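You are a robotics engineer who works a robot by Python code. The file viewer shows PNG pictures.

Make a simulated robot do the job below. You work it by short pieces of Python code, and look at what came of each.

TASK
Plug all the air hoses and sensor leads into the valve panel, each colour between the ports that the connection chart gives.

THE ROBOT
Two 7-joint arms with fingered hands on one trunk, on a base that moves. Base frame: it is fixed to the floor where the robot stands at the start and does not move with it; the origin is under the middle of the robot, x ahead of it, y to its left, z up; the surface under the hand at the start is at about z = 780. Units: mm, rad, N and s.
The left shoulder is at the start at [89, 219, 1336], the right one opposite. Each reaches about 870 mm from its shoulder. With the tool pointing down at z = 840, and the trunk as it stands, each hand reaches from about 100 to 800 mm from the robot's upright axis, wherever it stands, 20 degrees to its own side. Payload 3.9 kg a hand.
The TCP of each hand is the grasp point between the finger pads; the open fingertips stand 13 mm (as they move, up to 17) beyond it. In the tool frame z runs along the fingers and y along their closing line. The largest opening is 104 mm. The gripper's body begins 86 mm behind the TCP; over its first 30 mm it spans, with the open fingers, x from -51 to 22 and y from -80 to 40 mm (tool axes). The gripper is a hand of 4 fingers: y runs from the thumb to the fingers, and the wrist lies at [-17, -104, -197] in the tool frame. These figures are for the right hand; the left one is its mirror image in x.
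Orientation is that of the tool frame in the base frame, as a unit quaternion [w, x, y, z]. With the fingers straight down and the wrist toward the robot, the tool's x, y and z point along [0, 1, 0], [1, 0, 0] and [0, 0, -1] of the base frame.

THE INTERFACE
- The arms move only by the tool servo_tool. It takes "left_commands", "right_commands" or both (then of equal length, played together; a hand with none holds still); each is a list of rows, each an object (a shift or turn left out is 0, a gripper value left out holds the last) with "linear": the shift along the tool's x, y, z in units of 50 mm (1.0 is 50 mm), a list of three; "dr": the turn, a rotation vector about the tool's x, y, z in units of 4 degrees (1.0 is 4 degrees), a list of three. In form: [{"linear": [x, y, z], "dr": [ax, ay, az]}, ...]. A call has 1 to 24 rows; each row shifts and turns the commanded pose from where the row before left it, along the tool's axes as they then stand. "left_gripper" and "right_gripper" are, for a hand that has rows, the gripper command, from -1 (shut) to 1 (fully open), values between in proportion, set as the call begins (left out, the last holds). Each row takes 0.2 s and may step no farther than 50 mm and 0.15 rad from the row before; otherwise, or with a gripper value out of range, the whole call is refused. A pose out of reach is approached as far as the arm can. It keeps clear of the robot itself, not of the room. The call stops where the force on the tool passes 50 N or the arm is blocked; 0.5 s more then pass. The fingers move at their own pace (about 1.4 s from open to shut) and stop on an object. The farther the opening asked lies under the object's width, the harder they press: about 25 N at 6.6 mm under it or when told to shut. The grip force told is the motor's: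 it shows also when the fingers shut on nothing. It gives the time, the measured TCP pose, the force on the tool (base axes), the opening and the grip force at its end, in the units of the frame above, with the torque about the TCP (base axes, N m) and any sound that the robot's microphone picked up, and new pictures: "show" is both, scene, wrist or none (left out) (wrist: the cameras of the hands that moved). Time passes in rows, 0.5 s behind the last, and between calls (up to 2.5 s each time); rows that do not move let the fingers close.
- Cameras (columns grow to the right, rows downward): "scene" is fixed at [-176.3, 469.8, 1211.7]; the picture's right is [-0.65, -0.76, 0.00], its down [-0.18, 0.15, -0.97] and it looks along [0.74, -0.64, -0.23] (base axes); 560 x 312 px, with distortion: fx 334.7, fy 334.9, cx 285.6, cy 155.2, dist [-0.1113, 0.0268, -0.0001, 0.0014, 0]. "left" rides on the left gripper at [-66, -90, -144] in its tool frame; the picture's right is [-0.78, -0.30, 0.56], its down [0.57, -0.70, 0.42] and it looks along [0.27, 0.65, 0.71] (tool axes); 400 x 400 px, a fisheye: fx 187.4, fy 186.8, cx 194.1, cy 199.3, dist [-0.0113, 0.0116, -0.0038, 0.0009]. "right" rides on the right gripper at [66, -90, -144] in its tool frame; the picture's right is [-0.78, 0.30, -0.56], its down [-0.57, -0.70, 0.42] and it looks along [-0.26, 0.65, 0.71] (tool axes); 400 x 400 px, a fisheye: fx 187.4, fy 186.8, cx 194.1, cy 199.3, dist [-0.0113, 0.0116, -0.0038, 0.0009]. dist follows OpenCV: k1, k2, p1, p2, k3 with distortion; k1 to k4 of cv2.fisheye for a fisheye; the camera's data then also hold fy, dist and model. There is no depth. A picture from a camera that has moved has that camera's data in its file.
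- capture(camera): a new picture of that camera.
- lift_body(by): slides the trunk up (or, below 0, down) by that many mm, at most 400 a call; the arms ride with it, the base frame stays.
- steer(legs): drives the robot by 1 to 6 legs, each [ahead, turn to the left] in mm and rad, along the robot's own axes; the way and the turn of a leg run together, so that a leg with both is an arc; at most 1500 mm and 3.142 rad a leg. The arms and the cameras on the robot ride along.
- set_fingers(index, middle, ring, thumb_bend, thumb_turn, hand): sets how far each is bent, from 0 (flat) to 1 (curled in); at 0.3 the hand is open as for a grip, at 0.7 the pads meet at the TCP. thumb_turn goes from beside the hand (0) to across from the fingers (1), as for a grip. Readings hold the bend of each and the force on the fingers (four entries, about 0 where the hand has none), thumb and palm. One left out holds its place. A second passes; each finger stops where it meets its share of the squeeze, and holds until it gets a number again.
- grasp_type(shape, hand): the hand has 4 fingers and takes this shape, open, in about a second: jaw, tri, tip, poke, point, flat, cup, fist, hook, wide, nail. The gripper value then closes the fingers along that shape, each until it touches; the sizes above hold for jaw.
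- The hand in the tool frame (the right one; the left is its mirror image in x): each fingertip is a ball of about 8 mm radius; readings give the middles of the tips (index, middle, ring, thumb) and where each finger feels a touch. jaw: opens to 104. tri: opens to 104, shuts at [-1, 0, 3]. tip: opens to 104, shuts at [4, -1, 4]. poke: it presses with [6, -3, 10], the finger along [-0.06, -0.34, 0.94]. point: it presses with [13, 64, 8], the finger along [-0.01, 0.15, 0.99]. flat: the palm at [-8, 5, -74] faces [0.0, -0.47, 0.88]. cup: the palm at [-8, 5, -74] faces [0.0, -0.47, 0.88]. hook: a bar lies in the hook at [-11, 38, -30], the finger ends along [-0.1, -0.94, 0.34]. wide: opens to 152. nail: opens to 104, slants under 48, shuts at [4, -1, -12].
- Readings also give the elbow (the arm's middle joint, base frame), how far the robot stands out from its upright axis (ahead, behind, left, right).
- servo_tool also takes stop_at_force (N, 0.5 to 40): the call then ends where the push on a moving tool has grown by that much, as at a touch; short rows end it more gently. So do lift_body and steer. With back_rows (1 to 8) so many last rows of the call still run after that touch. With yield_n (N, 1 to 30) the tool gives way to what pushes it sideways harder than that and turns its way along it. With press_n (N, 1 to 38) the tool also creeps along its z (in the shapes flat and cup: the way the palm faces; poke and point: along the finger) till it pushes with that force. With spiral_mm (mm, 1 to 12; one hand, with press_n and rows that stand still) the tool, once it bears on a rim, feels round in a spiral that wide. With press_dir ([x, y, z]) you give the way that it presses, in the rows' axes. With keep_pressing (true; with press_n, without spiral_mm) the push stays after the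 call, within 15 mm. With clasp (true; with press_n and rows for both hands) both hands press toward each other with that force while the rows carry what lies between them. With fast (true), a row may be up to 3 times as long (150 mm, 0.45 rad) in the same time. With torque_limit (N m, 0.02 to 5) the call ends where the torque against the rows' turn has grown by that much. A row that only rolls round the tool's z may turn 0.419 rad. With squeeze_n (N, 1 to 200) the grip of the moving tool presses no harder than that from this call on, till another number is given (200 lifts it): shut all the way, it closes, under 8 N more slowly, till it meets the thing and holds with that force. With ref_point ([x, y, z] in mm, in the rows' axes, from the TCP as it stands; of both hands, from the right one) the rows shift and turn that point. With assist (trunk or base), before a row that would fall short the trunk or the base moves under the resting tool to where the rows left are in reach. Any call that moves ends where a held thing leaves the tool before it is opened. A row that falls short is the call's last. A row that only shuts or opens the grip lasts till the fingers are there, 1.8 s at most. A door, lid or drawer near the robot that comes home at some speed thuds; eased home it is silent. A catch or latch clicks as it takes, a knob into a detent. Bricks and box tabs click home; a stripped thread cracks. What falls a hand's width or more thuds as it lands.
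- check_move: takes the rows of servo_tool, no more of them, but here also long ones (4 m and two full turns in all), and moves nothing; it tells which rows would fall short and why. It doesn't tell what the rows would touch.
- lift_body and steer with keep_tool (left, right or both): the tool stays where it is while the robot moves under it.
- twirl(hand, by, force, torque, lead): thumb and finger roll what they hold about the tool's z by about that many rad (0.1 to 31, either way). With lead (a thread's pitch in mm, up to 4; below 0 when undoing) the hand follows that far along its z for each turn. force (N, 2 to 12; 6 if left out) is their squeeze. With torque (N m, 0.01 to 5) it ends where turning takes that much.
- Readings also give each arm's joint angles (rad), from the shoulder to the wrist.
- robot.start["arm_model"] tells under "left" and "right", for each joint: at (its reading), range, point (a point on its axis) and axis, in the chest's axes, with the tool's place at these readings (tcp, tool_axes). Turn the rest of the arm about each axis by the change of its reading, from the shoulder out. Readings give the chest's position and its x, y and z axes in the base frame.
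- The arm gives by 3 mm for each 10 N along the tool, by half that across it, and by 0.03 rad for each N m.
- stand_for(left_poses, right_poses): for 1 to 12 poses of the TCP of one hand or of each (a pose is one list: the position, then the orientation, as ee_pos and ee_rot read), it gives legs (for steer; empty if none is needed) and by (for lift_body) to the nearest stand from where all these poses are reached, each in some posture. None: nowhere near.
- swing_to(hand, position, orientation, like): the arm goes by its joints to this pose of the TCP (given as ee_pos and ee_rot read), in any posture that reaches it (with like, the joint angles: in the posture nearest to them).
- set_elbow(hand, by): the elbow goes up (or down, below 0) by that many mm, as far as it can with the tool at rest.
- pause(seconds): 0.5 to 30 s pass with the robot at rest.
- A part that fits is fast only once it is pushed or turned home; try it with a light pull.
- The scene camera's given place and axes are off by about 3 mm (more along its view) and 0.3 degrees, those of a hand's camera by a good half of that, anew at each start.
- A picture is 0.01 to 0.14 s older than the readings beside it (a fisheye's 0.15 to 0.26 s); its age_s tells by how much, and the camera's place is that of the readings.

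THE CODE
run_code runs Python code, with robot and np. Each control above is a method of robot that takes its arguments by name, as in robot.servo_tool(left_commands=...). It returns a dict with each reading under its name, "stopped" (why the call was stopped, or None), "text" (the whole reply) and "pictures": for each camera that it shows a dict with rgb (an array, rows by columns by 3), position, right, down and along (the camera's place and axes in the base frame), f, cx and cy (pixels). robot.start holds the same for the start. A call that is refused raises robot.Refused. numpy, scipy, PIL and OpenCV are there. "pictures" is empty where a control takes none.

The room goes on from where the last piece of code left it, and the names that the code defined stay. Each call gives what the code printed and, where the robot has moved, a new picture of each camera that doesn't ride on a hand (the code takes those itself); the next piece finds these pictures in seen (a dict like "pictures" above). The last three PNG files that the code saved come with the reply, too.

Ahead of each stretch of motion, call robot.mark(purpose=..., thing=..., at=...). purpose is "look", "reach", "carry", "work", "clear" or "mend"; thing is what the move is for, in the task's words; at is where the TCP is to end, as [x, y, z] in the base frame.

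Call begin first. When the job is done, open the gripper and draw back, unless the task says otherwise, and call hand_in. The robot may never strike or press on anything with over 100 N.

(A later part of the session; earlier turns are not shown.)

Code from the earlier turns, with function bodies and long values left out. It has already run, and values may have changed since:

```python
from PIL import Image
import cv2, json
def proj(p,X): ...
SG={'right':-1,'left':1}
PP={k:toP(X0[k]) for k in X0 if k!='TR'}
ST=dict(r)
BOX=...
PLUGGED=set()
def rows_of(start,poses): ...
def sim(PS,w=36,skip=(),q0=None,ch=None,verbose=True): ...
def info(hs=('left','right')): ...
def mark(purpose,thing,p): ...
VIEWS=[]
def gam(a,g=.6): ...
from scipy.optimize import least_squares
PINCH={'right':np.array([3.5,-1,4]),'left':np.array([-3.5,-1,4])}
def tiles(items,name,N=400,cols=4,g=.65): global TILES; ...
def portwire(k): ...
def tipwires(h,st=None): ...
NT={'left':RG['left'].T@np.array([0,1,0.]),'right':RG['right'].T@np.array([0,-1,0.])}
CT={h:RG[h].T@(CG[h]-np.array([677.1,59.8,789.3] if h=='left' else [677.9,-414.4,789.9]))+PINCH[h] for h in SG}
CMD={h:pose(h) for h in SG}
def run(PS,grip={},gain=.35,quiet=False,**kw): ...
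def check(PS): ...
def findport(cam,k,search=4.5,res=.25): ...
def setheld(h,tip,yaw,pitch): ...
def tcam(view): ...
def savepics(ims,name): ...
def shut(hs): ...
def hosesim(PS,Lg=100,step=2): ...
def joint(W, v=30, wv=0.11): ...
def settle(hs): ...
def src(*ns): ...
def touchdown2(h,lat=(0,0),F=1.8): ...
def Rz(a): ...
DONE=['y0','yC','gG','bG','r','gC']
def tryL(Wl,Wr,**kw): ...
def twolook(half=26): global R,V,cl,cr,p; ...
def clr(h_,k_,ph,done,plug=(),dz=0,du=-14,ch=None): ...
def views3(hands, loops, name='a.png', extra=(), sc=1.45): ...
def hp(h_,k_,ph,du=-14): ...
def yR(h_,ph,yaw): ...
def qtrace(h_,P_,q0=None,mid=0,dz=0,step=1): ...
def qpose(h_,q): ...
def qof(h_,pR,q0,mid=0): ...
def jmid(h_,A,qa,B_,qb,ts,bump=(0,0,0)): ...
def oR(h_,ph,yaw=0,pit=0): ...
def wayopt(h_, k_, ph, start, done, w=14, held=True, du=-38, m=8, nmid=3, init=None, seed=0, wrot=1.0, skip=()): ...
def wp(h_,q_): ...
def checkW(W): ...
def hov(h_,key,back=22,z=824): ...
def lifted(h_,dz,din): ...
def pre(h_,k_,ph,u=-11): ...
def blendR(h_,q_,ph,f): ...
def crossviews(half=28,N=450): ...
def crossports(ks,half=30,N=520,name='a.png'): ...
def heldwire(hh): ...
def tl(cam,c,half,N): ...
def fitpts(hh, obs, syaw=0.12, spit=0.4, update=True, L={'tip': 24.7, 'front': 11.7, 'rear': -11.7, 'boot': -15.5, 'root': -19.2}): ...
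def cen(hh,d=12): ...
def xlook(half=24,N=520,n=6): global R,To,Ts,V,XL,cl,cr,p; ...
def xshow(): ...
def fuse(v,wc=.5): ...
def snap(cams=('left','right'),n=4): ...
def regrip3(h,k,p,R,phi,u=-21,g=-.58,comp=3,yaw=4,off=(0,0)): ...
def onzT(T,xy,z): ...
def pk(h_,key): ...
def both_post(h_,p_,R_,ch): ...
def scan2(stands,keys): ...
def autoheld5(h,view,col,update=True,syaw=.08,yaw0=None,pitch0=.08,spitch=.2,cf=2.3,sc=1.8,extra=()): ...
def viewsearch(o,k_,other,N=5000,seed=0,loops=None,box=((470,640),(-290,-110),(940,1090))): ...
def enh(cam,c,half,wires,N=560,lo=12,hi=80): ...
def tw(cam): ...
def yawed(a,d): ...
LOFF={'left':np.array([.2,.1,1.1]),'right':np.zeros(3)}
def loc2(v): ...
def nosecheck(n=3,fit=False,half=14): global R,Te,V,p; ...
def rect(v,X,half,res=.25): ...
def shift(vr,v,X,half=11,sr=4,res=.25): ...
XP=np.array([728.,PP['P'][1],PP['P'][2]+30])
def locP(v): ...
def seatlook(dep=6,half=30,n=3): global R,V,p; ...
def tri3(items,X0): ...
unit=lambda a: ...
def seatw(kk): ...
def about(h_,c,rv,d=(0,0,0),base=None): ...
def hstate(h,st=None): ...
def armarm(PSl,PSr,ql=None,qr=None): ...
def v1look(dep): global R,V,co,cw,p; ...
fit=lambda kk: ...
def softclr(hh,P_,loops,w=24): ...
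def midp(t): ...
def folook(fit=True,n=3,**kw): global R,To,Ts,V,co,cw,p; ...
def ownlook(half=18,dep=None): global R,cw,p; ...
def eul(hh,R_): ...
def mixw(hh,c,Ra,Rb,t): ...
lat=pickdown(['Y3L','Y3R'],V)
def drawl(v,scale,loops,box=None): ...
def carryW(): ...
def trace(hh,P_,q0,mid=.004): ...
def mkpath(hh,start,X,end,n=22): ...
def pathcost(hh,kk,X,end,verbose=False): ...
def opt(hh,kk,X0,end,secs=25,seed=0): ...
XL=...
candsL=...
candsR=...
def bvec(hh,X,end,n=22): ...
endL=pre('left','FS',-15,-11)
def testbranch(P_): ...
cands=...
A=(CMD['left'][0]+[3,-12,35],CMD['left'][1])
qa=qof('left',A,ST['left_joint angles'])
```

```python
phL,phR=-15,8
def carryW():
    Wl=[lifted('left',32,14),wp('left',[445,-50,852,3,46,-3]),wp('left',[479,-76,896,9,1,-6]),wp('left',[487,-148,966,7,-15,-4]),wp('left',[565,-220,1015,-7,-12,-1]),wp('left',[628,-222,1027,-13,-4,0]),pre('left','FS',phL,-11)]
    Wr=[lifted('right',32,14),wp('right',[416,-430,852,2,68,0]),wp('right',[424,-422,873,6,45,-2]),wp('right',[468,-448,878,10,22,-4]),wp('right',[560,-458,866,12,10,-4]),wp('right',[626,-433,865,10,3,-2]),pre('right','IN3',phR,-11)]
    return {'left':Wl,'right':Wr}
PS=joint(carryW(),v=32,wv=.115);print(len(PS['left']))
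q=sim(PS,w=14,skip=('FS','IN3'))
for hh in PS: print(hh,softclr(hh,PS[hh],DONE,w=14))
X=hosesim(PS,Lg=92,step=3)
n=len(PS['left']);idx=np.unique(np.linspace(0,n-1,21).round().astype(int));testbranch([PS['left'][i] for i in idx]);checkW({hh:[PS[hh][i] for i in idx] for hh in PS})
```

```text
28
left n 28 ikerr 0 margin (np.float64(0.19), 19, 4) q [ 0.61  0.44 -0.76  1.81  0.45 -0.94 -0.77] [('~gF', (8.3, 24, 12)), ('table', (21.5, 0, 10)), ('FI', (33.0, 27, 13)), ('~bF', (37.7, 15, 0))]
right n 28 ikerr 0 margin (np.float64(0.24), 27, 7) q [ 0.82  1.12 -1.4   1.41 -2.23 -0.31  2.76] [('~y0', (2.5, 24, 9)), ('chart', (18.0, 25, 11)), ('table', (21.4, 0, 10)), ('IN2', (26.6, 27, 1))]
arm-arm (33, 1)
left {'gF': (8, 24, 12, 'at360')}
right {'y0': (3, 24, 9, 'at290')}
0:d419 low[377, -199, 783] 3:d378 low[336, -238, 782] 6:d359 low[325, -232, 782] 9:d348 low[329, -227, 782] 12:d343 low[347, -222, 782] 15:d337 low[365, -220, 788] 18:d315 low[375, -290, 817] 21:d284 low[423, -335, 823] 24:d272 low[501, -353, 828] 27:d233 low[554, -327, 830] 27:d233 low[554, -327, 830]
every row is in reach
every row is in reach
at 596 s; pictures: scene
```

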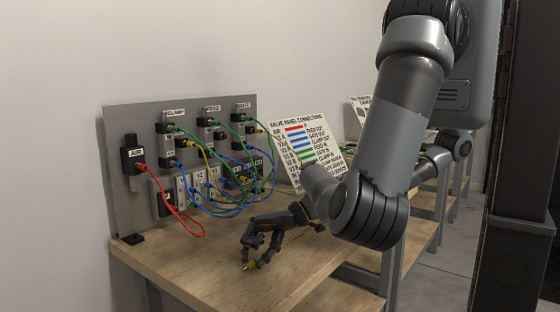

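```python
for hh in ('right','left'): touchdown2(hh,lat[hh]*.75)
tz={hh:min(t[2] for t in tipwires(hh)) for hh in SG};print(tz)
if max(tz.values())<=791.3:
    shut(['left','right']);ok=settle(['left','right']);print(ok)
    for hh in SG: hstate(hh)
    V=snap(('left','right'),n=2);ws=[autoheld5(hh,V[hh],'Y',pitch0=0.03) for hh in ('left','right')];savepics([w.pic(300) for w in ws],'b.png')
```

```text
>> stopped in row 4 (right hand): the force on the tool changed by as much as was asked; the commanded pose now lies on the row's line, as far along as the tool got
right pinch [ 417.3 -470.9  789.3] F [-0.2  0.2  1.1] w 24.3 gf 0.1 tips [8.6, 19.1, 3.6] [0.0, -20.9, 4.0] ff [0.1, 0.0, 0.1, 0.1, 1.0, 0.0] q [-0.15  0.43 -0.94  1.65 -0.91 -1.66  1.08]
[[437.9, -470.3, 789.3], [397.0, -471.2, 788.7]]
>> stopped in row 5 (left hand): the force on the tool changed by as much as was asked; the commanded pose now lies on the row's line, as far along as the tool got
left pinch [409.6  -3.6 790.6] F [0.8 0.5 1.2] w 26.7 gf 0.0 tips [-9.3, 19.3, 4.3] [-0.2, -20.9, 2.5] ff [0.0, 0.1, 0.1, 0.0, 0.7, 0.0] q [ 0.04  0.56 -0.88  1.9   2.41  1.66 -2.36]
[[430.6, -2.9, 789.7], [389.4, -5.8, 790.8]]
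{'right': np.float64(788.9894867845087), 'left': np.float64(789.667068970169)}
left pinch [409.7  -3.8 790.6] F [-0.4 -1.   1.1] w 12.3 gf 11.0 tips [-7.6, 12.0, 3.6] [1.3, -12.1, 1.7] ff [11.7, 0.1, 0.0, 0.0, 10.5, 0.0] q [ 0.04  0.56 -0.88  1.9   2.41  1.66 -2.36]
right pinch [ 417.3 -471.8  790.2] F [0.  0.  0.1] w 8.2 gf 11.1 tips [8.2, 10.0, 3.1] [-1.8, -15.8, 2.8] ff [10.8, 0.0, 0.1, 0.1, 10.2, 0.0] q [-0.15  0.43 -0.94  1.65 -0.92 -1.66  1.08]
left touch [[-7.4, 7.4, 3.6], None, None, [-0.4, -6.3, 2.3]]
right touch [[5.6, 5.3, 5.3], None, None, [0.8, -9.0, 3.1]]
left pinch [410.7  -3.7 792.2] F [-0.3 -0.3  0.3] w 11.3 gf 11.1 tips [-7.6, 12.0, 3.6] [1.3, -12.1, 1.7] ff [10.4, 0.0, 0.1, 0.0, 10.6, 0.0] q [ 0.04  0.56 -0.87  1.91  2.41  1.67 -2.37]
right pinch [ 416.9 -469.8  793.2] F [-0.8  0.9  0.1] w 8.2 gf 11.4 tips [8.2, 10.0, 3.1] [-1.0, -14.5, 2.6] ff [10.8, 0.1, 0.0, 0.1, 10.8, 0.1] q [-0.15  0.43 -0.94  1.66 -0.92 -1.66  1.07]
left touch [[-5.8, 8.2, 3.9], None, None, [-1.4, -6.4, 3.1]]
right touch [[6.6, 5.5, 4.5], None, None, [1.2, -8.7, 2.4]]
True
tips(hand) [[-1.6, 11.7, -0.6], [0.4, -14.3, 1.7]] gap 26.2 pinch-line yaw(panel) -84.3 touch(hand) [[-0.2, 7.0, -1.2], [-0.4, -8.1, 1.4]] normals [[-0.95, -0.31, -0.11], [0.99, 0.14, -0.08]] handyaw -88.6
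tips(hand) [[-0.5, -13.5, -0.1], [0.2, 12.1, 3.0]] gap 25.8 pinch-line yaw(panel) 90.3 touch(hand) [[0.3, -9.4, 0.2], [0.4, 5.9, 1.2]] normals [[-0.98, 0.16, 0.11], [0.95, 0.06, -0.3]] handyaw 92.0
left c [ 2.3 -1.4 -1.9] yaw -0.8 pitch 1.5 roll 32 cd [0.4 0.2] tip [28.2 -1.7 -1.2] cost 148 yaw0 -0.5 | touch [[0.3, -9.4, 0.2], [0.4, 5.9, 1.2]] | alt [(151, [26.7, -1.2, -1.2]), (151, [27.9, 1.0, -0.1]), (152, [28.0, 0.9, -0.9]), (153, [25.9, -1.5, -1.1])]
right c [ 1.8 -0.9 -4.1] yaw -5.2 pitch -0.4 roll -15 cd [-0.6  0.2] tip [27.7 -3.2 -4.3] cost 141 yaw0 0.0 | touch [[-0.2, 7.0, -1.2], [-0.4, -8.1, 1.4]] | alt [(142, [27.9, -3.8, -4.0]), (144, [26.8, -2.3, -3.5]), (148, [27.0, -2.6, -1.9]), (186, [26.7, -3.7, -5.6])]
at 602 s; pictures: scene, b.png
```

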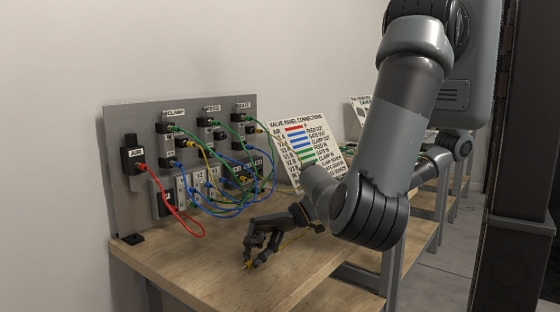

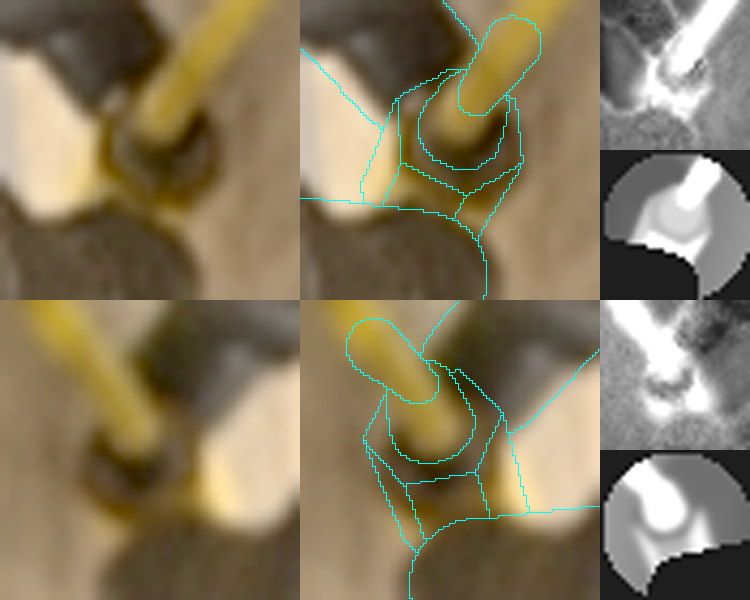

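```python
setheld('left',[27.5,-1.7,-2.3],0,0);setheld('right',[27.5,-.6,-2.6],0,0)
PS=joint(carryW(),v=32,wv=.115);n=len(PS['left']);print(n,[(i,(PS['left'][i][0]+PS['left'][i][1]@PINCH['left']).round().tolist(),(PS['right'][i][0]+PS['right'][i][1]@PINCH['right']).round().tolist()) for i in range(n-9,n-3)])
cut=n-6
idx=np.unique(np.linspace(0,n-1,21).round().astype(int))
t=robot.check_move(left_commands=rows_of(CMD['left'],[PS['left'][i] for i in idx]+[about('left',PS['left'][-1][0],rv,(-30,0,0),base=PS['left'][-1]) for rv in ([25,0,0],[50,0,0],[50,-20,0])]))['text'];print(t.split('\n')[0])
if 'every row' in t and cut<=24:
    mark('carry','yellow sensor lead to FEED SENSOR and IN 3',PS['left'][-1][0])
    r=run({hh:PS[hh][:cut] for hh in PS},gain=0);info()
    for hh in SG: hstate(hh)
    V=snap(('left','right'),n=2)
    Image.fromarray(np.hstack([np.array(Image.fromarray(gam(V[c]['rgb'].astype(float),.8)).resize((700,700),Image.LANCZOS)) for c in ('left','right')])).save('a.png')
    ws=[autoheld5(hh,V[hh],'Y',pitch0=0.05,update=False) for hh in ('left','right')];savepics([w.pic(300) for w in ws],'b.png')
```

```text
28 [(19, [491.0, -159.0, 974.0], [477.0, -450.0, 877.0]), (20, [508.0, -183.0, 989.0], [500.0, -454.0, 874.0]), (21, [533.0, -206.0, 1003.0], [526.0, -457.0, 869.0]), (22, [559.0, -219.0, 1013.0], [554.0, -458.0, 866.0]), (23, [586.0, -221.0, 1020.0], [582.0, -454.0, 865.0]), (24, [615.0, -222.0, 1025.0], [612.0, -440.0, 865.0])]
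every row is in reach
left end err [-0.2 -0.5  0.8] [-0.06 -0.53  0.4 ]
right end err [-0.  -1.3  0.3] [ 0.01  0.42 -0.08]
left pinch [ 532.7 -206.5 1003.5] F [ 0.2  0.7 -0.1] w 9.7 gf 11.4 tips [-7.6, 12.0, 3.6] [-1.5, -12.4, 3.3] ff [10.7, 0.0, 0.1, 0.0, 10.6, 0.1] q [ 0.2   0.76 -0.71  2.26  0.69 -0.65 -0.96]
right pinch [ 526.  -457.9  869.8] F [-0.   0.4 -0.2] w 10.2 gf 11.9 tips [8.2, 10.0, 3.1] [-0.1, -14.7, 1.8] ff [11.0, 0.1, 0.0, 0.0, 11.0, 0.1] q [ 0.13  1.32 -1.08  1.82 -1.65 -0.59  1.93]
tips(hand) [[-1.6, 11.7, -0.6], [-0.9, -14.3, 1.6]] gap 26.1 pinch-line yaw(panel) -12.0 touch(hand) [[-0.4, 6.4, -0.9], [-0.6, -8.4, 0.6]] normals [[0.0, -0.98, -0.22], [0.28, 0.96, 0.05]] handyaw -14.0
tips(hand) [[-0.5, -13.5, -0.1], [-0.4, 11.6, -0.2]] gap 25.2 pinch-line yaw(panel) -12.8 touch(hand) [[-0.1, -9.3, -0.7], [-1.2, 5.1, 0.1]] normals [[0.32, 0.95, -0.08], [-0.33, -0.95, -0.01]] handyaw -12.7
left c [ 1.7 -1.9 -3.1] yaw -2.1 pitch 0.3 roll 31 cd [ 0.2 -0. ] tip [27.7 -2.9 -3. ] cost 112 yaw0 4.3 | touch [[-0.1, -9.3, -0.7], [-1.2, 5.1, 0.1]] | alt [(115, [27.9, -2.6, -2.5]), (118, [27.8, -2.1, -3.5]), (118, [27.4, -2.9, -3.5]), (120, [28.0, -2.5, -4.1])]
right c [ 1.6 -1.2 -3.7] yaw 5.1 pitch -6.4 roll 38 cd [-0.2  0. ] tip [27.3  1.1 -6.5] cost 74 yaw0 -1.5 | touch [[-0.4, 6.4, -0.9], [-0.6, -8.4, 0.6]] | alt [(74, [27.1, 1.1, -6.5]), (75, [27.0, 1.3, -6.3]), (86, [27.7, -0.7, -4.0]), (95, [27.5, -3.7, -2.6])]
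at 607 s; pictures: scene, a.png, b.png
```

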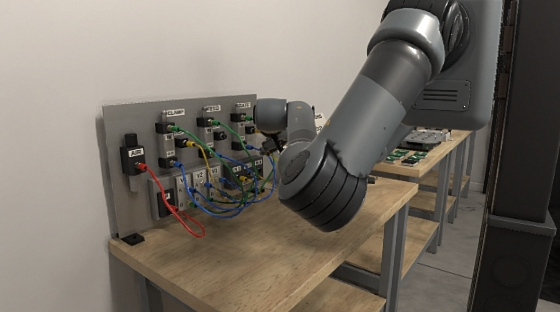

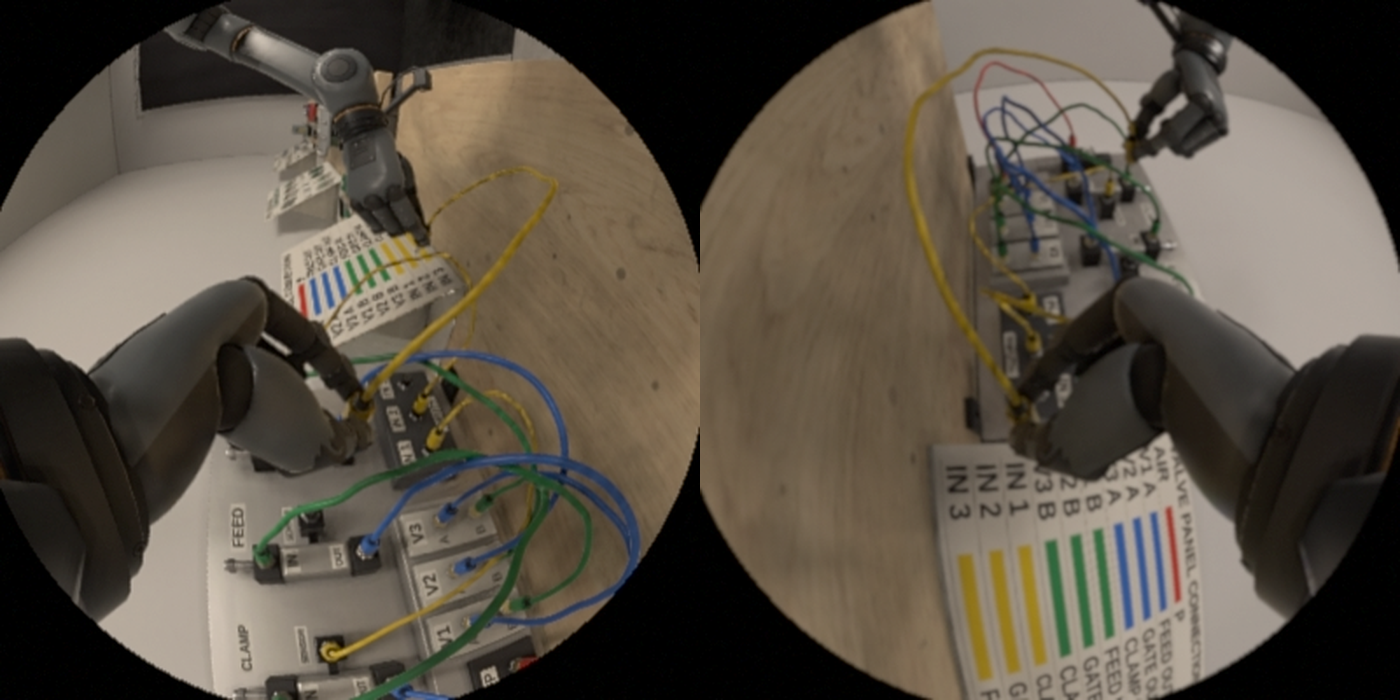

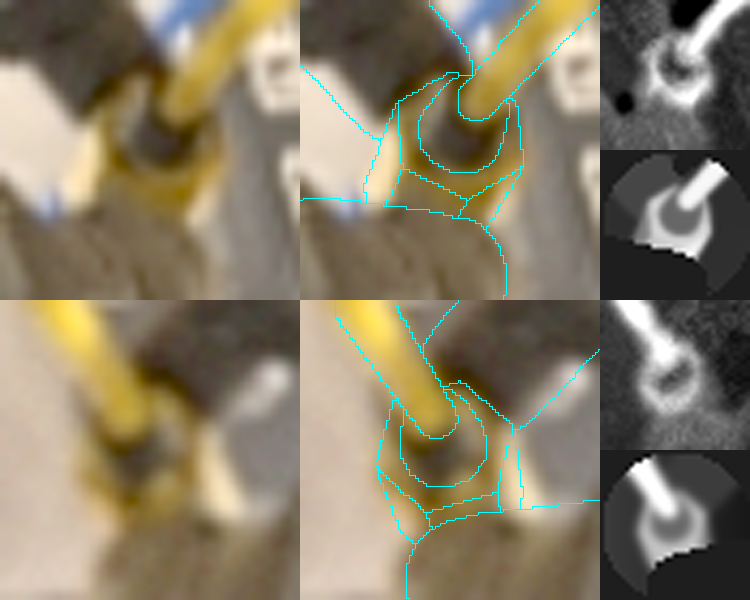

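```python
setheld('left',[27.6,-2.5,-2.8],-1.5,0.5);setheld('right',[27.4,-.2,-4.6],1.5,-3)
for c in V: loc2(V[c])
its=[]
for hh in ('left','right'):
    o='left' if hh=='right' else 'right';p_,R_=V[hh]['true'];c_=p_+R_@CT[hh];cam=tcam(V[o]);print(hh,(cam['position']-c_).round())
    its+=[(cam,c_+R_@NT[hh]*6,34,[],hh),(cam,c_+R_@NT[hh]*6,34,heldwire(hh),hh)]
tiles(its,'a.png',N=480,cols=2,g=.7)
```

```text
loc v411 [0. 0. 0. 0. 0. 0.] {} rms 0.0
loc v412 [0. 0. 0. 0. 0. 0.] {} rms 0.0
left [-187. -287. -121.]
right [-140.  359.  171.]
at 607 s; pictures: a.png
```

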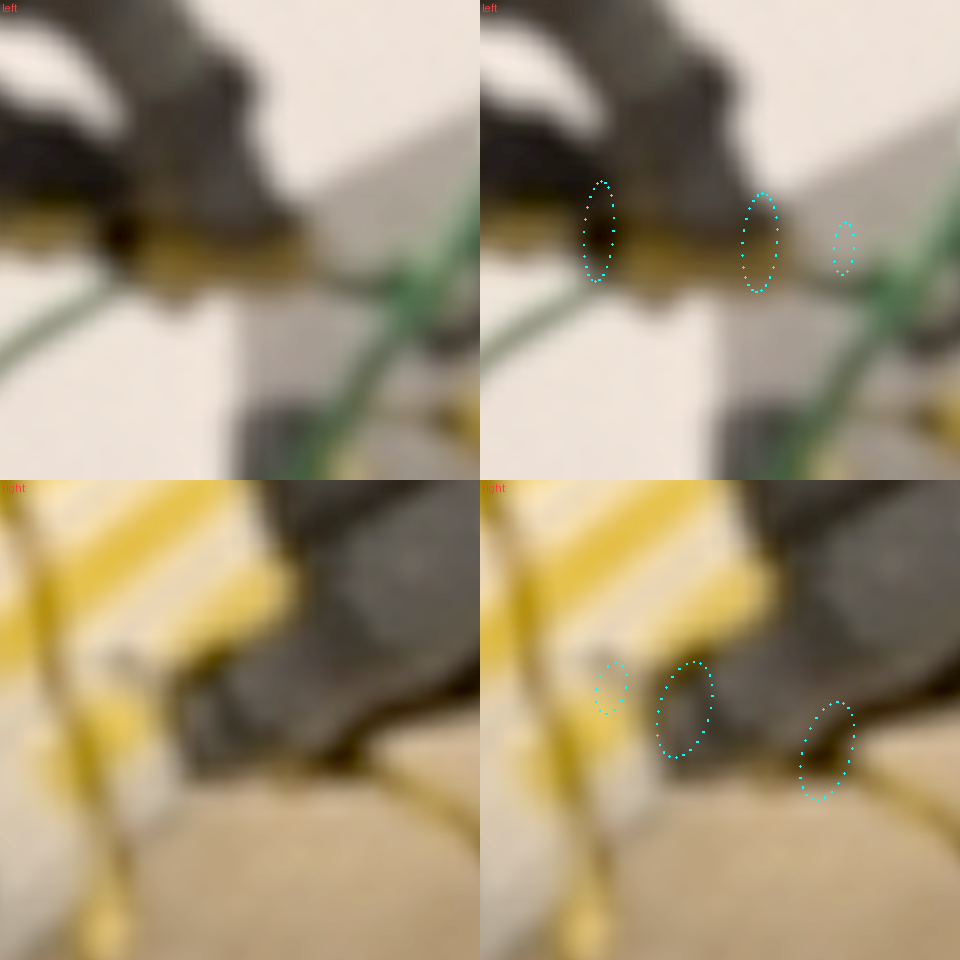

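```python
setheld('left',[28.8,-2.5,-3.2],-1.5,-1);setheld('right',[28.8,-.2,-3.4],1,0)
Wl=[wp('left',[575,-221,1018,-8,-11,-1]),wp('left',[628,-221,1028,-13,-3,0]),pre('left','FS',phL,-11)]
Wr=[wp('right',[572,-456,865,12,9,-4]),wp('right',[626,-433,865,10,3,-2]),pre('right','IN3',phR,-11)]
PS=joint({'left':Wl,'right':Wr},v=26,wv=.1);sim(PS,w=14,skip=('FS','IN3'));t=check(PS)
for hh in PS: print(hh,softclr(hh,PS[hh],DONE,w=14))
if 'every row' in t:
    r=run(PS,gain=0);info()
    for hh in SG: hstate(hh)
    V=snap(('left','right'),n=4)
    for c in V: loc2(V[c])
    ws=[autoheld5(hh,V[hh],'Y',pitch0=0.03,update=False) for hh in ('left','right')];savepics([w.pic(300) for w in ws],'b.png')
    crossports({'left':'FS','right':'IN3'},half=34,N=480)
```

```text
left n 8 ikerr 0 margin (np.float64(0.27), 0, 4) q [ 0.6   0.43 -0.76  1.82  0.39 -0.93 -0.75] [('~gF', (7.7, 3, 12)), ('FI', (33.5, 7, 13)), ('Fsens', (43.7, 7, 0)), ('FO', (46.3, 7, 10))]
right n 8 ikerr 0 margin (np.float64(0.28), 7, 7) q [ 0.79  1.13 -1.36  1.43 -2.21 -0.28  2.72] [('~y0', (1.5, 7, 45)), ('chart', (16.6, 4, 10)), ('IN2', (26.4, 7, 1)), ('inblk', (44.6, 7, 0))]
arm-arm (140, 7)
check: every row is in reach
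left {'gF': (8, 3, 12, 'at360')}
right {'y0': (2, 7, 45, 'at335')}
left end err [-0.3  1.  -1.1] [-0.03 -0.37 -0.18]
right end err [1.  0.5 2.2] [0.27 0.07 0.21]
left pinch [ 673.2 -217.4 1029.3] F [-0.3  0.3 -1.2] w 9.5 gf 11.3 tips [-7.6, 12.0, 3.6] [-0.5, -12.3, 3.8] ff [10.2, 0.0, 0.0, 0.0, 10.2, 0.0] q [ 0.58  0.44 -0.76  1.82  0.39 -0.92 -0.76]
right pinch [ 674.6 -394.3  879.8] F [ 0.2  0.2 -0.2] w 8.7 gf 11.5 tips [8.2, 10.0, 3.1] [1.3, -14.0, 2.0] ff [11.7, 0.1, 0.0, 0.1, 11.8, 0.1] q [ 0.81  1.12 -1.39  1.42 -2.19 -0.3   2.72]
tips(hand) [[-1.6, 11.7, -0.6], [-1.5, -13.3, 0.5]] gap 25.0 pinch-line yaw(panel) -0.6 touch(hand) [[0.2, 6.0, -1.5], [-0.4, -7.7, -0.0]] normals [[0.28, -0.92, -0.28], [0.21, 0.98, 0.05]] handyaw -0.8
tips(hand) [[-0.5, -13.5, -0.1], [0.6, 11.8, 0.2]] gap 25.3 pinch-line yaw(panel) -1.2 touch(hand) [[0.4, -8.5, 0.4], [0.0, 6.2, 1.1]] normals [[0.16, 0.92, 0.35], [-0.08, -0.99, -0.11]] handyaw 1.0
loc v413 [0. 0. 0. 0. 0. 0.] {} rms 0.0
loc v414 [0. 0. 0. 0. 0. 0.] {} rms 0.0
left c [ 1.7 -1.1 -2.3] yaw -4.7 pitch 1.3 roll 32 cd [ 0.  -0.1] tip [27.6 -3.2 -1.7] cost 86 yaw0 2.6 | touch [[0.4, -8.5, 0.4], [0.0, 6.2, 1.1]] | alt [(86, [27.9, -3.0, -1.5]), (86, [27.7, -3.0, -1.4]), (89, [27.7, -3.3, -2.0]), (93, [27.9, -2.9, -1.3])]
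right c [ 1.8 -1.2 -4.1] yaw 4.9 pitch -5.2 roll -20 cd [-0.3  0.1] tip [27.6  1.  -6.5] cost 83 yaw0 -4.0 | touch [[0.2, 6.0, -1.5], [-0.4, -7.7, -0.0]] | alt [(86, [27.2, 1.2, -5.5]), (88, [26.8, -6.1, 1.6]), (90, [28.3, 0.9, -2.8]), (91, [26.5, -5.5, 0.2])]
left cam at [-203. -252. -122.] tip-port [-10.9   1.1   0.3] [ 1.    -0.003  0.006]
right cam at [-206.  237.  206.] tip-port [-10.2   0.6   1.8] [ 1.     0.004 -0.001]
at 610 s; pictures: scene, b.png, a.png
```

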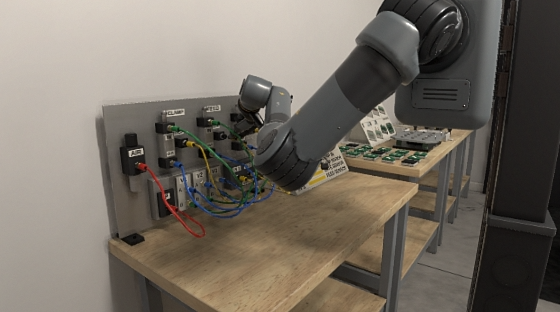

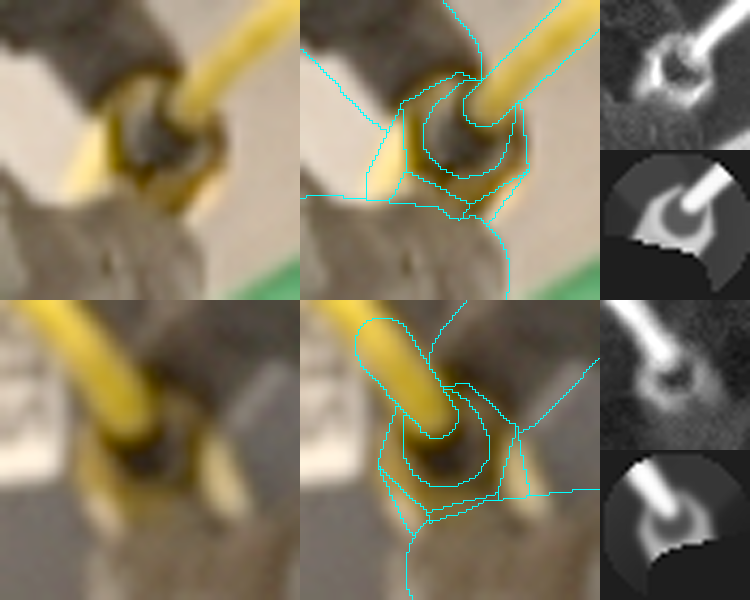

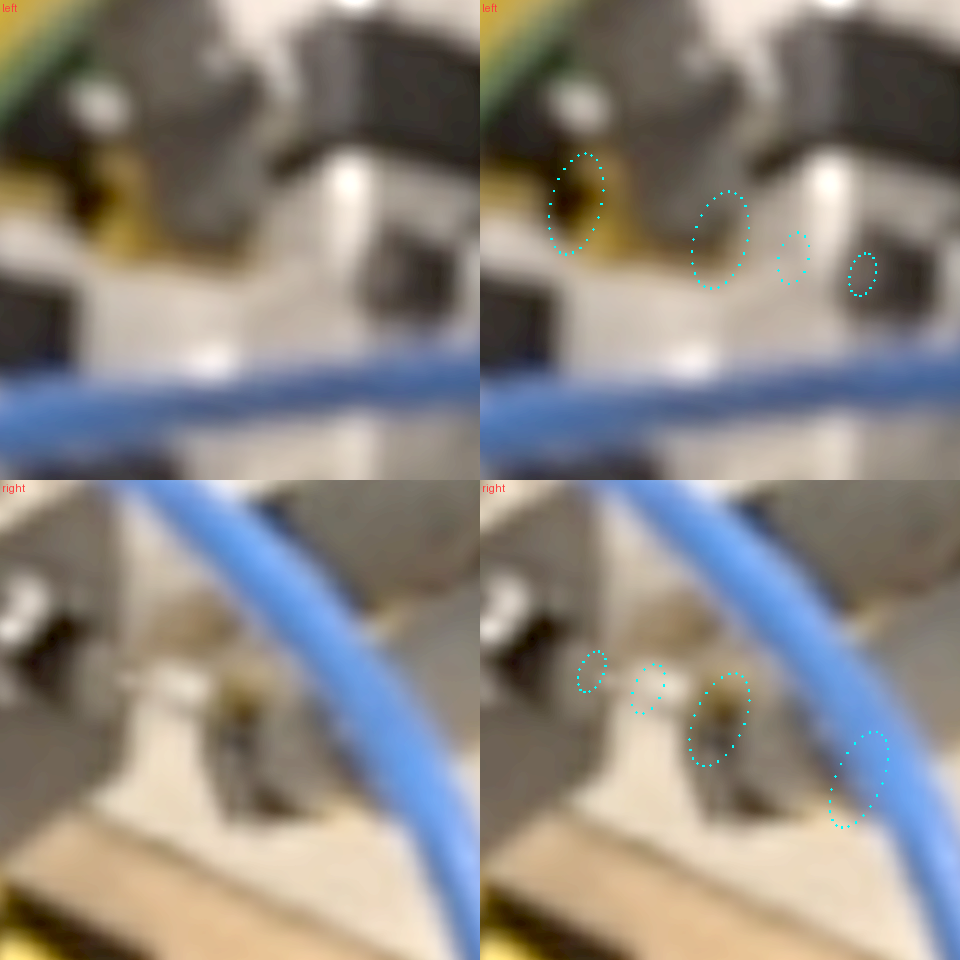

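```python
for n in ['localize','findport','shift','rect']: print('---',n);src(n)
print(LOFF,XP)
cl,cr=tcam(V['left']),tcam(V['right'])
allw=[w_ for kk in PP for w_ in (seatw(kk)[:2] if kk in PLUGGED else portwire(kk))]
tiles([(cl,PP['FS'],100,allw,'left'),(cr,PP['IN3'],100,allw,'right'),(cl,PP['FS']-[15,0,0],28,heldwire('left')+portwire('FS'),'left'),(cr,PP['IN3']-[15,0,0],28,heldwire('right')+portwire('IN3'),'right')],'a.png',N=700,cols=2,g=.65)
```

```text
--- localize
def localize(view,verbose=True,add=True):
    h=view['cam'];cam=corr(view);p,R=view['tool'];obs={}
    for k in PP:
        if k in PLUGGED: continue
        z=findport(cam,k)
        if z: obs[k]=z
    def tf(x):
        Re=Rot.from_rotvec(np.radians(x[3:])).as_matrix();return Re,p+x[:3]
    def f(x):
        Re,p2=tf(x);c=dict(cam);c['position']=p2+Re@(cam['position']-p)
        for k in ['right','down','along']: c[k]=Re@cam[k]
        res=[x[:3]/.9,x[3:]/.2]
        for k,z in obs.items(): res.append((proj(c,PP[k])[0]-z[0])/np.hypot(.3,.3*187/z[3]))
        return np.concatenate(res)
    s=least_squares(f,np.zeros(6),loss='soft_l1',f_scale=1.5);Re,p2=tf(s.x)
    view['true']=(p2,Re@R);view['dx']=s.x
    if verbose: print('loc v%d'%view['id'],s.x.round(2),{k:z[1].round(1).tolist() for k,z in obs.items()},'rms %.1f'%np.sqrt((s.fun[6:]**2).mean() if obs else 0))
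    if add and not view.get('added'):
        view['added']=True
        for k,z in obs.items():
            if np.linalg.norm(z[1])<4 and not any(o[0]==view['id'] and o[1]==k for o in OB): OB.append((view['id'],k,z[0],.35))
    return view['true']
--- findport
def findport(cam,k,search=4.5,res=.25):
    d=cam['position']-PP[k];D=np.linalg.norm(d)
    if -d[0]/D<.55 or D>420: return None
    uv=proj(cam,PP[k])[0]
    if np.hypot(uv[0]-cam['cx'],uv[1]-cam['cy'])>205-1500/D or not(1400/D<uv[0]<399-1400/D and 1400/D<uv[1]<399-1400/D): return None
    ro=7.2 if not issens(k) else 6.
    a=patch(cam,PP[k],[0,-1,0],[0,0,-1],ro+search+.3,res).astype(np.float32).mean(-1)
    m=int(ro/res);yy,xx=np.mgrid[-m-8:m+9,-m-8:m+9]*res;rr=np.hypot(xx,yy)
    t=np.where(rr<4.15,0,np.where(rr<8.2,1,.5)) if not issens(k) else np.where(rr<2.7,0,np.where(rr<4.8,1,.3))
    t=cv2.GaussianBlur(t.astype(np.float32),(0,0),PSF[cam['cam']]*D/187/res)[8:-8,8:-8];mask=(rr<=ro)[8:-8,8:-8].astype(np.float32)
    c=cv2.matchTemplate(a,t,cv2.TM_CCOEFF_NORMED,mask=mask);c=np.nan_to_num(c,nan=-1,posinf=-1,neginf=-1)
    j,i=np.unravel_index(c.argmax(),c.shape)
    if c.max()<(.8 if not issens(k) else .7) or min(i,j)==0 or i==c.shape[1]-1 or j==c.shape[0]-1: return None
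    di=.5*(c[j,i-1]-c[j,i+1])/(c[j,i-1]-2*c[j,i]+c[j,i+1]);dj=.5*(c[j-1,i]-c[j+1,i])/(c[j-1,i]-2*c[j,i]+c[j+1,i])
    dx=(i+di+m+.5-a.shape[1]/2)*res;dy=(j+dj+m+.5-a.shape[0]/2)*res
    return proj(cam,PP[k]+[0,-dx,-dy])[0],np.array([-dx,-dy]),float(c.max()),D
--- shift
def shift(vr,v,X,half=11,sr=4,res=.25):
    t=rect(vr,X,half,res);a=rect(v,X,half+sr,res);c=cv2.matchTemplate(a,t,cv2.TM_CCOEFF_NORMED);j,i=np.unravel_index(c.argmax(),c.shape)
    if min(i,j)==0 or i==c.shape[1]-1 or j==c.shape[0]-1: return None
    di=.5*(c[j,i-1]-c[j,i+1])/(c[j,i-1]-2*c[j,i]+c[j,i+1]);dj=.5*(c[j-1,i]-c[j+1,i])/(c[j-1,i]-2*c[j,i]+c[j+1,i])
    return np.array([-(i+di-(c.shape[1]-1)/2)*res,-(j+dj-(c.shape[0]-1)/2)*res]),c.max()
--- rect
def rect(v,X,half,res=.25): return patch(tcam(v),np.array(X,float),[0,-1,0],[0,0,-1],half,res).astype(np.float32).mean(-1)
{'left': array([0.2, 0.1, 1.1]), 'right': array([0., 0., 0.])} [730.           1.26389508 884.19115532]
at 610 s; pictures: a.png
```

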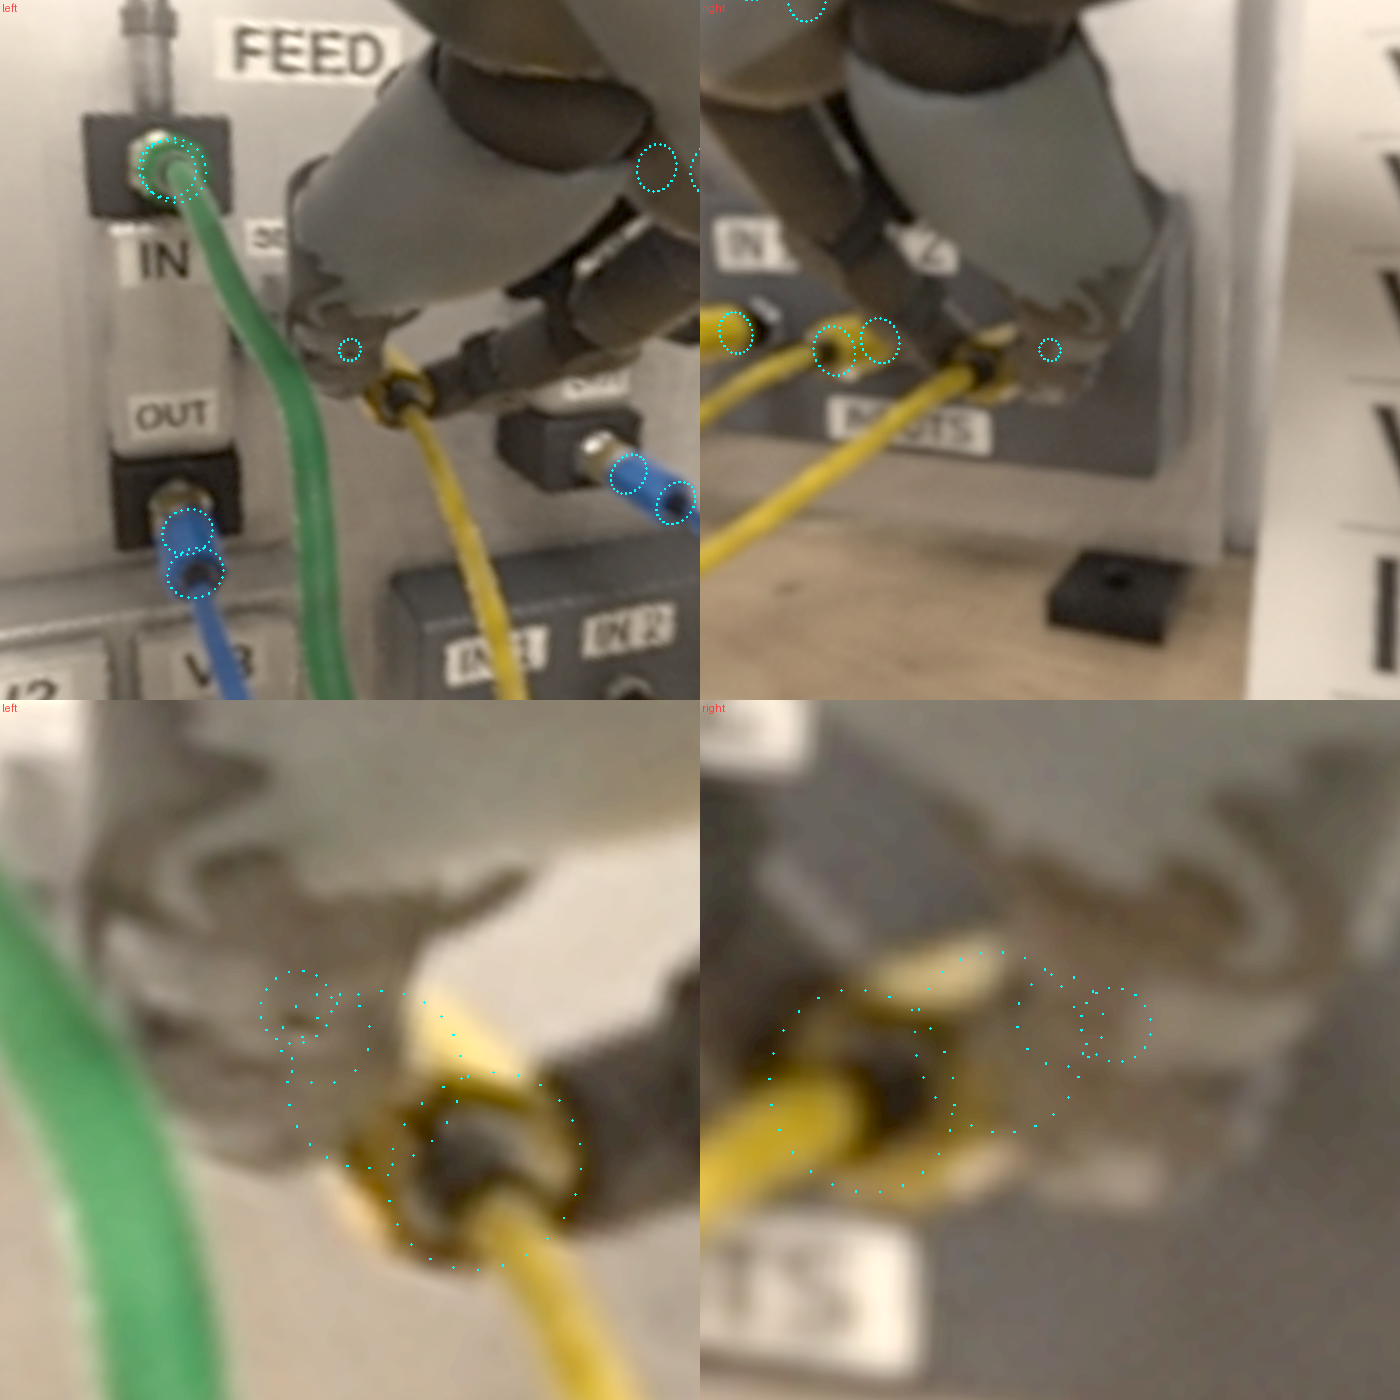

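```python
def portviews(kk,maxD=300):
    out=[]
    for v in VIEWS[:413]:
        if v['cam']=='scene' or 'tool' not in v: continue
        try: cam=tcam(v)
        except Exception: continue
        z=findport(cam,kk)
        if z and z[3]<maxD and z[2]>.78: out.append((v,z))
    return out
PV={kk:portviews(kk) for kk in ('FS','IN3')}
for kk in PV: print(kk,[(v['id'],v['cam'][0],round(z[3]),z[1].round(1).tolist(),round(z[2],2)) for v,z in PV[kk]])
TL=tl(cl,PP['FS'],100,700);TR=tl(cr,PP['IN3'],100,700)
def onu(T,xy,u):
    cam,bk_=T;uv=bk_(np.array(xy,float));s_=least_squares(lambda x:proj(cam,np.r_[u,x])[0]-uv,[-300,950]);return np.r_[u,s_.x]
for nm,T,xy,u in (('IN',TL,(163,262),724),('OUT',TL,(170,413),724),('FEED',TL,(308,52),750),('INPUTS',TR,(245,430),728)): print(nm,onu(T,xy,u).round(1))
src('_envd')
```

```text
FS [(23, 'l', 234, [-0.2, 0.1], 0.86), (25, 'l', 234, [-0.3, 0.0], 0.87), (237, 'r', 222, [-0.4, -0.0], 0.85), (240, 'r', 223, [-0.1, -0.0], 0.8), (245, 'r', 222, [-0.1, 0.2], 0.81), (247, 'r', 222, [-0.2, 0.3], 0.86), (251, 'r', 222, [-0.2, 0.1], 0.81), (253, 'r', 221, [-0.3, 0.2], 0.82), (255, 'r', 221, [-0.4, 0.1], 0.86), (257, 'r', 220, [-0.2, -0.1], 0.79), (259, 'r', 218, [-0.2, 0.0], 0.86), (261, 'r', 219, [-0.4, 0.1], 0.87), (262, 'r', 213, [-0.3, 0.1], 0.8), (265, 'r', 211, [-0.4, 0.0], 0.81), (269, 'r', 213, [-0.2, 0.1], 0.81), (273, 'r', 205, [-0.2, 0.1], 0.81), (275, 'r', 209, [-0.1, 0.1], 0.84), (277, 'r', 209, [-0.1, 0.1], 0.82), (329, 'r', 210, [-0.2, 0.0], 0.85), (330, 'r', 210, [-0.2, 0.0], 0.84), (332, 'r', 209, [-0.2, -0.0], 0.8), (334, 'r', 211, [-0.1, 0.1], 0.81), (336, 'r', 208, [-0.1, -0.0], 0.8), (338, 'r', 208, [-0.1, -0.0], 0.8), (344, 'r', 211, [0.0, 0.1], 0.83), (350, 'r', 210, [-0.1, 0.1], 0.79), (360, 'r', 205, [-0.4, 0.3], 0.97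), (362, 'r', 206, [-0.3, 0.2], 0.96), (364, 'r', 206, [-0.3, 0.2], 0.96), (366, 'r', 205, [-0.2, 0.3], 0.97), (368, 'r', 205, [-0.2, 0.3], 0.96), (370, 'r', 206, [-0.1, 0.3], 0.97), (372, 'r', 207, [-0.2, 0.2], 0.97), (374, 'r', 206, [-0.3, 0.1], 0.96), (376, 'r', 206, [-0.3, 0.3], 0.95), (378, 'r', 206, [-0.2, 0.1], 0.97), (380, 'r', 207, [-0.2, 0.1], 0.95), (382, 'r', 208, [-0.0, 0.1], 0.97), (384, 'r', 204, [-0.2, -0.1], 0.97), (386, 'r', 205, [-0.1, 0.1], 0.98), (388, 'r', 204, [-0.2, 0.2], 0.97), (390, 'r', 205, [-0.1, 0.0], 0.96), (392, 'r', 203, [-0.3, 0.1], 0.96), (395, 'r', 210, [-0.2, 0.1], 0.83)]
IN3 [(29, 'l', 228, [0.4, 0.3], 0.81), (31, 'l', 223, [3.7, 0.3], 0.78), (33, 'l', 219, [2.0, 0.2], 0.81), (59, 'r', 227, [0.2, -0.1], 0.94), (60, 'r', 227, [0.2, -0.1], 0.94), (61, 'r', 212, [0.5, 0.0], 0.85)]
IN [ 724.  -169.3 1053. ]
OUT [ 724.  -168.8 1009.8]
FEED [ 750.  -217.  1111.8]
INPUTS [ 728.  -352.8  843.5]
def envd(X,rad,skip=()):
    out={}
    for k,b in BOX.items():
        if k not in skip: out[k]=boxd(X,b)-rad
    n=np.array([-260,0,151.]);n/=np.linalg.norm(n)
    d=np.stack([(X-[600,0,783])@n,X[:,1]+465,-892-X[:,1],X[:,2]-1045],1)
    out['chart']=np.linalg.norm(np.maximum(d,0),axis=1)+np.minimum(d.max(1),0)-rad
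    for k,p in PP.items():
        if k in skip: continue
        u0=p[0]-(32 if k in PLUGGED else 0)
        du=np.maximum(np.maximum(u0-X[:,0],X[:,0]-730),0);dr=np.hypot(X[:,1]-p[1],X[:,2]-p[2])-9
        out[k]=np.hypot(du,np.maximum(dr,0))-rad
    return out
at 610 s; pictures: none, as the robot has not moved
```

```python
def rect2(v,X,hs,hz,res=.25):
    half=max(hs,hz);a=rect(v,X,half,res);n=a.shape[0];i0=int(round((half-hs)/res));j0=int(round((half-hz)/res));return a[j0:n-j0,i0:n-i0]
def shift2(vr,v,X,hs,hz,sr=4,res=.25):
    t=rect2(vr,X,hs,hz);a=rect2(v,X,hs+sr,hz+sr);c=cv2.matchTemplate(a,t,cv2.TM_CCOEFF_NORMED);j,i=np.unravel_index(c.argmax(),c.shape)
    if min(i,j)==0 or i==c.shape[1]-1 or j==c.shape[0]-1: return None
    di=.5*(c[j,i-1]-c[j,i+1])/(c[j,i-1]-2*c[j,i]+c[j,i+1]);dj=.5*(c[j-1,i]-c[j+1,i])/(c[j-1,i]-2*c[j,i]+c[j+1,i])
    return np.array([-(i+di-(c.shape[1]-1)/2)*res,-(j+dj-(c.shape[0]-1)/2)*res]),c.max()
def labelfix(v,kk,X,hs,hz,refs,thr=.85,su=3):
    # shift of label in v against each reference (itself tied to the port); solve hand offset and label depth
    A=[];b=[];cv_=tcam(v)['position'];gv=(X-cv_)[1:]/(X-cv_)[0];used=[]
    for vr,z in refs:
        s_=shift2(vr,v,X,hs,hz)
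        if s_ is None or s_[1]<thr: continue
        cr_=tcam(vr)['position'];gr=(X-cr_)[1:]/(X-cr_)[0];m=s_[0]+z[1];used.append((vr['id'],m.round(1).tolist(),round(float(s_[1]),2)))
        for i in range(2): A.append(np.r_[-np.eye(2)[i],-(gv-gr)[i]]/.35);b.append(m[i]/.35)
    if not A: print('none');return None
    A.append([0,0,1/su]);b.append(0);x=np.linalg.lstsq(np.array(A),np.array(b),rcond=None)[0]
    print('hand offset',x[:2].round(2),'label du %.1f'%x[2],'rms %.2f'%(.35*np.sqrt(np.mean((np.array(A)@x-b)**2))),len(used),used[:3],used[-2:]);return x
vl=V['left']
refs=[pv for pv in PV['FS'] if pv[0]['id'] in (23,25,237,247,255,261,275,329,334,344,360,366,374,384,390,395)]
for nm,X,hs,hz in (('IN',[724,-169.3,1053],10,6.5),('OUT',[724,-168.8,1009.8],12,6),('FEED',[750,-213,1111.8],24,9)):
    print(nm,end=' ');labelfix(vl,'FS',np.array(X,float),hs,hz,refs)
print(BOX)
refsR=[pv for pv in PV['IN3'] if pv[0]['id'] in (29,59,60,61)]
X=np.array([728,-360,843.5]);its=[rect2(v_,X,45,45) for v_ in [V['right']]+[pv[0] for pv in refsR]]
Image.fromarray(np.hstack([np.clip(a*255/a.max(),0,255) for a in its]).astype(np.uint8)).save('a.png')
```

```text
IN hand offset [-1.36 -1.5 ] label du 4.2 rms 0.24 6 [(360, [1.9, 1.9], 0.91), (366, [2.1, 1.7], 0.93), (374, [2.0, 1.8], 0.91)] [(390, [2.0, 1.9], 0.9), (395, [0.8, 2.1], 0.97)]
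OUT none
FEED hand offset [-1.17 -1.21] label du 7.7 rms 0.37 6 [(360, [2.0, 1.6], 0.91), (366, [2.1, 1.7], 0.91), (374, [2.0, 1.7], 0.91)] [(390, [2.2, 1.6], 0.91), (395, [0.5, 2.8], 0.87)]
{'table': [285, 800, -880, 150, 740, 780], 'plate': [767, 777, -437, 115, 780, 1152], 'wall': [830, 900, -2000, 1000, 0, 2500], 'air': [728, 770, 45, 95, 925, 1062], 'mani': [728, 770, -222, 25, 820, 935], 'inblk': [729, 770, -427, -253, 845, 925], 'footR': [725, 770, -425, -385, 780, 790], 'footL': [725, 770, 70, 110, 780, 790], 'Ccyl': [727, 770, np.float64(-50.6333105707201), np.float64(-12.633310570720095), 962, 1125], 'Csens': [728, 770, np.float64(-94.6333105707201), np.float64(-66.6333105707201), 1016, 1044], 'Fcyl': [727, 770, np.float64(-192.56549437703163), np.float64(-154.56549437703163), 962, 1125], 'Fsens': [728, 770, np.float64(-236.56549437703163), np.float64(-208.56549437703163), 1016, 1044], 'Gcyl': [727, 770, np.float64(-337.13967455409653), np.float64(-299.13967455409653), 962, 1125], 'Gsens': [728, 770, np.float64(-381.13967455409653), np.float64(-353.13967455409653), 1016, 1044]}
at 610 s; pictures: a.png
```

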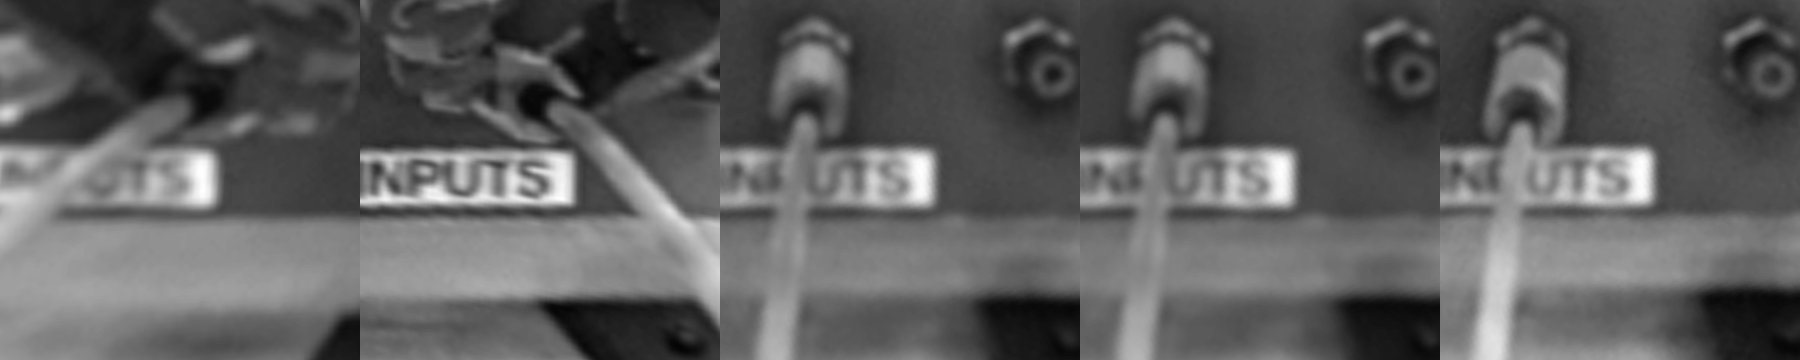

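```python
XIN=onu(TL,(163,262),729);XFE=onu(TL,(296,52),766);print(XIN.round(1),XFE.round(1))
refs=[pv for pv in PV['FS'] if pv[0]['id'] in (23,25,237,247,255,261,275,329,334,344,360,366,374,384,390,392,395)]
print('IN',end=' ');labelfix(vl,'FS',XIN,10,6.5,refs,thr=.8,su=2)
print('FEED',end=' ');labelfix(vl,'FS',XFE,22,9,refs,thr=.8,su=2)
XINP=np.array([729,-362,841.5])
print('INPUTS',end=' ');labelfix(V['right'],'IN3',XINP,10,11,refsR,thr=.8,su=1.5)
print('INPUTS',end=' ');labelfix(V['right'],'IN3',XINP+[0,-3,2],7,9,refsR,thr=.8,su=1.5)
# cross views: labels near the other hand's socket
its=[rect2(v_,np.array([729,-185,1030.]),45,45) for v_ in [vl]+[VIEWS[i] for i in (23,329,360,395)]]
Image.fromarray(np.hstack([np.clip(a*255/a.max(),0,255) for a in its]).astype(np.uint8)).save('a.png')
```

```text
[ 729.  -169.6 1052.4] [ 766.  -216.9 1113.7]
IN hand offset [-0.93 -0.99] label du 4.7 rms 0.34 10 [(329, [3.2, 0.2], 0.97), (334, [3.0, -0.3], 0.97), (344, [3.3, 0.2], 0.96)] [(392, [1.9, 1.7], 0.91), (395, [0.8, 1.3], 0.97)]
FEED hand offset [-0.3  -0.34] label du 5.1 rms 0.28 11 [(237, [2.1, -1.3], 0.89), (247, [1.9, -1.0], 0.89), (255, [2.0, -0.9], 0.9)] [(392, [0.8, 1.4], 0.93), (395, [0.4, 0.6], 0.92)]
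INPUTS hand offset [-0.1   0.02] label du -0.7 rms 0.14 4 [(29, [1.0, 0.3], 0.93), (59, [0.4, 0.0], 0.97), (60, [0.4, 0.0], 0.97)] [(60, [0.4, 0.0], 0.97), (61, [0.5, -0.1], 0.97)]
INPUTS hand offset [-0.03  0.16] label du -0.9 rms 0.20 4 [(29, [1.1, 0.3], 0.96), (59, [0.4, -0.2], 0.99), (60, [0.4, -0.2], 0.99)] [(60, [0.4, -0.2], 0.99), (61, [0.6, -0.2], 0.99)]
at 610 s; pictures: a.png
```

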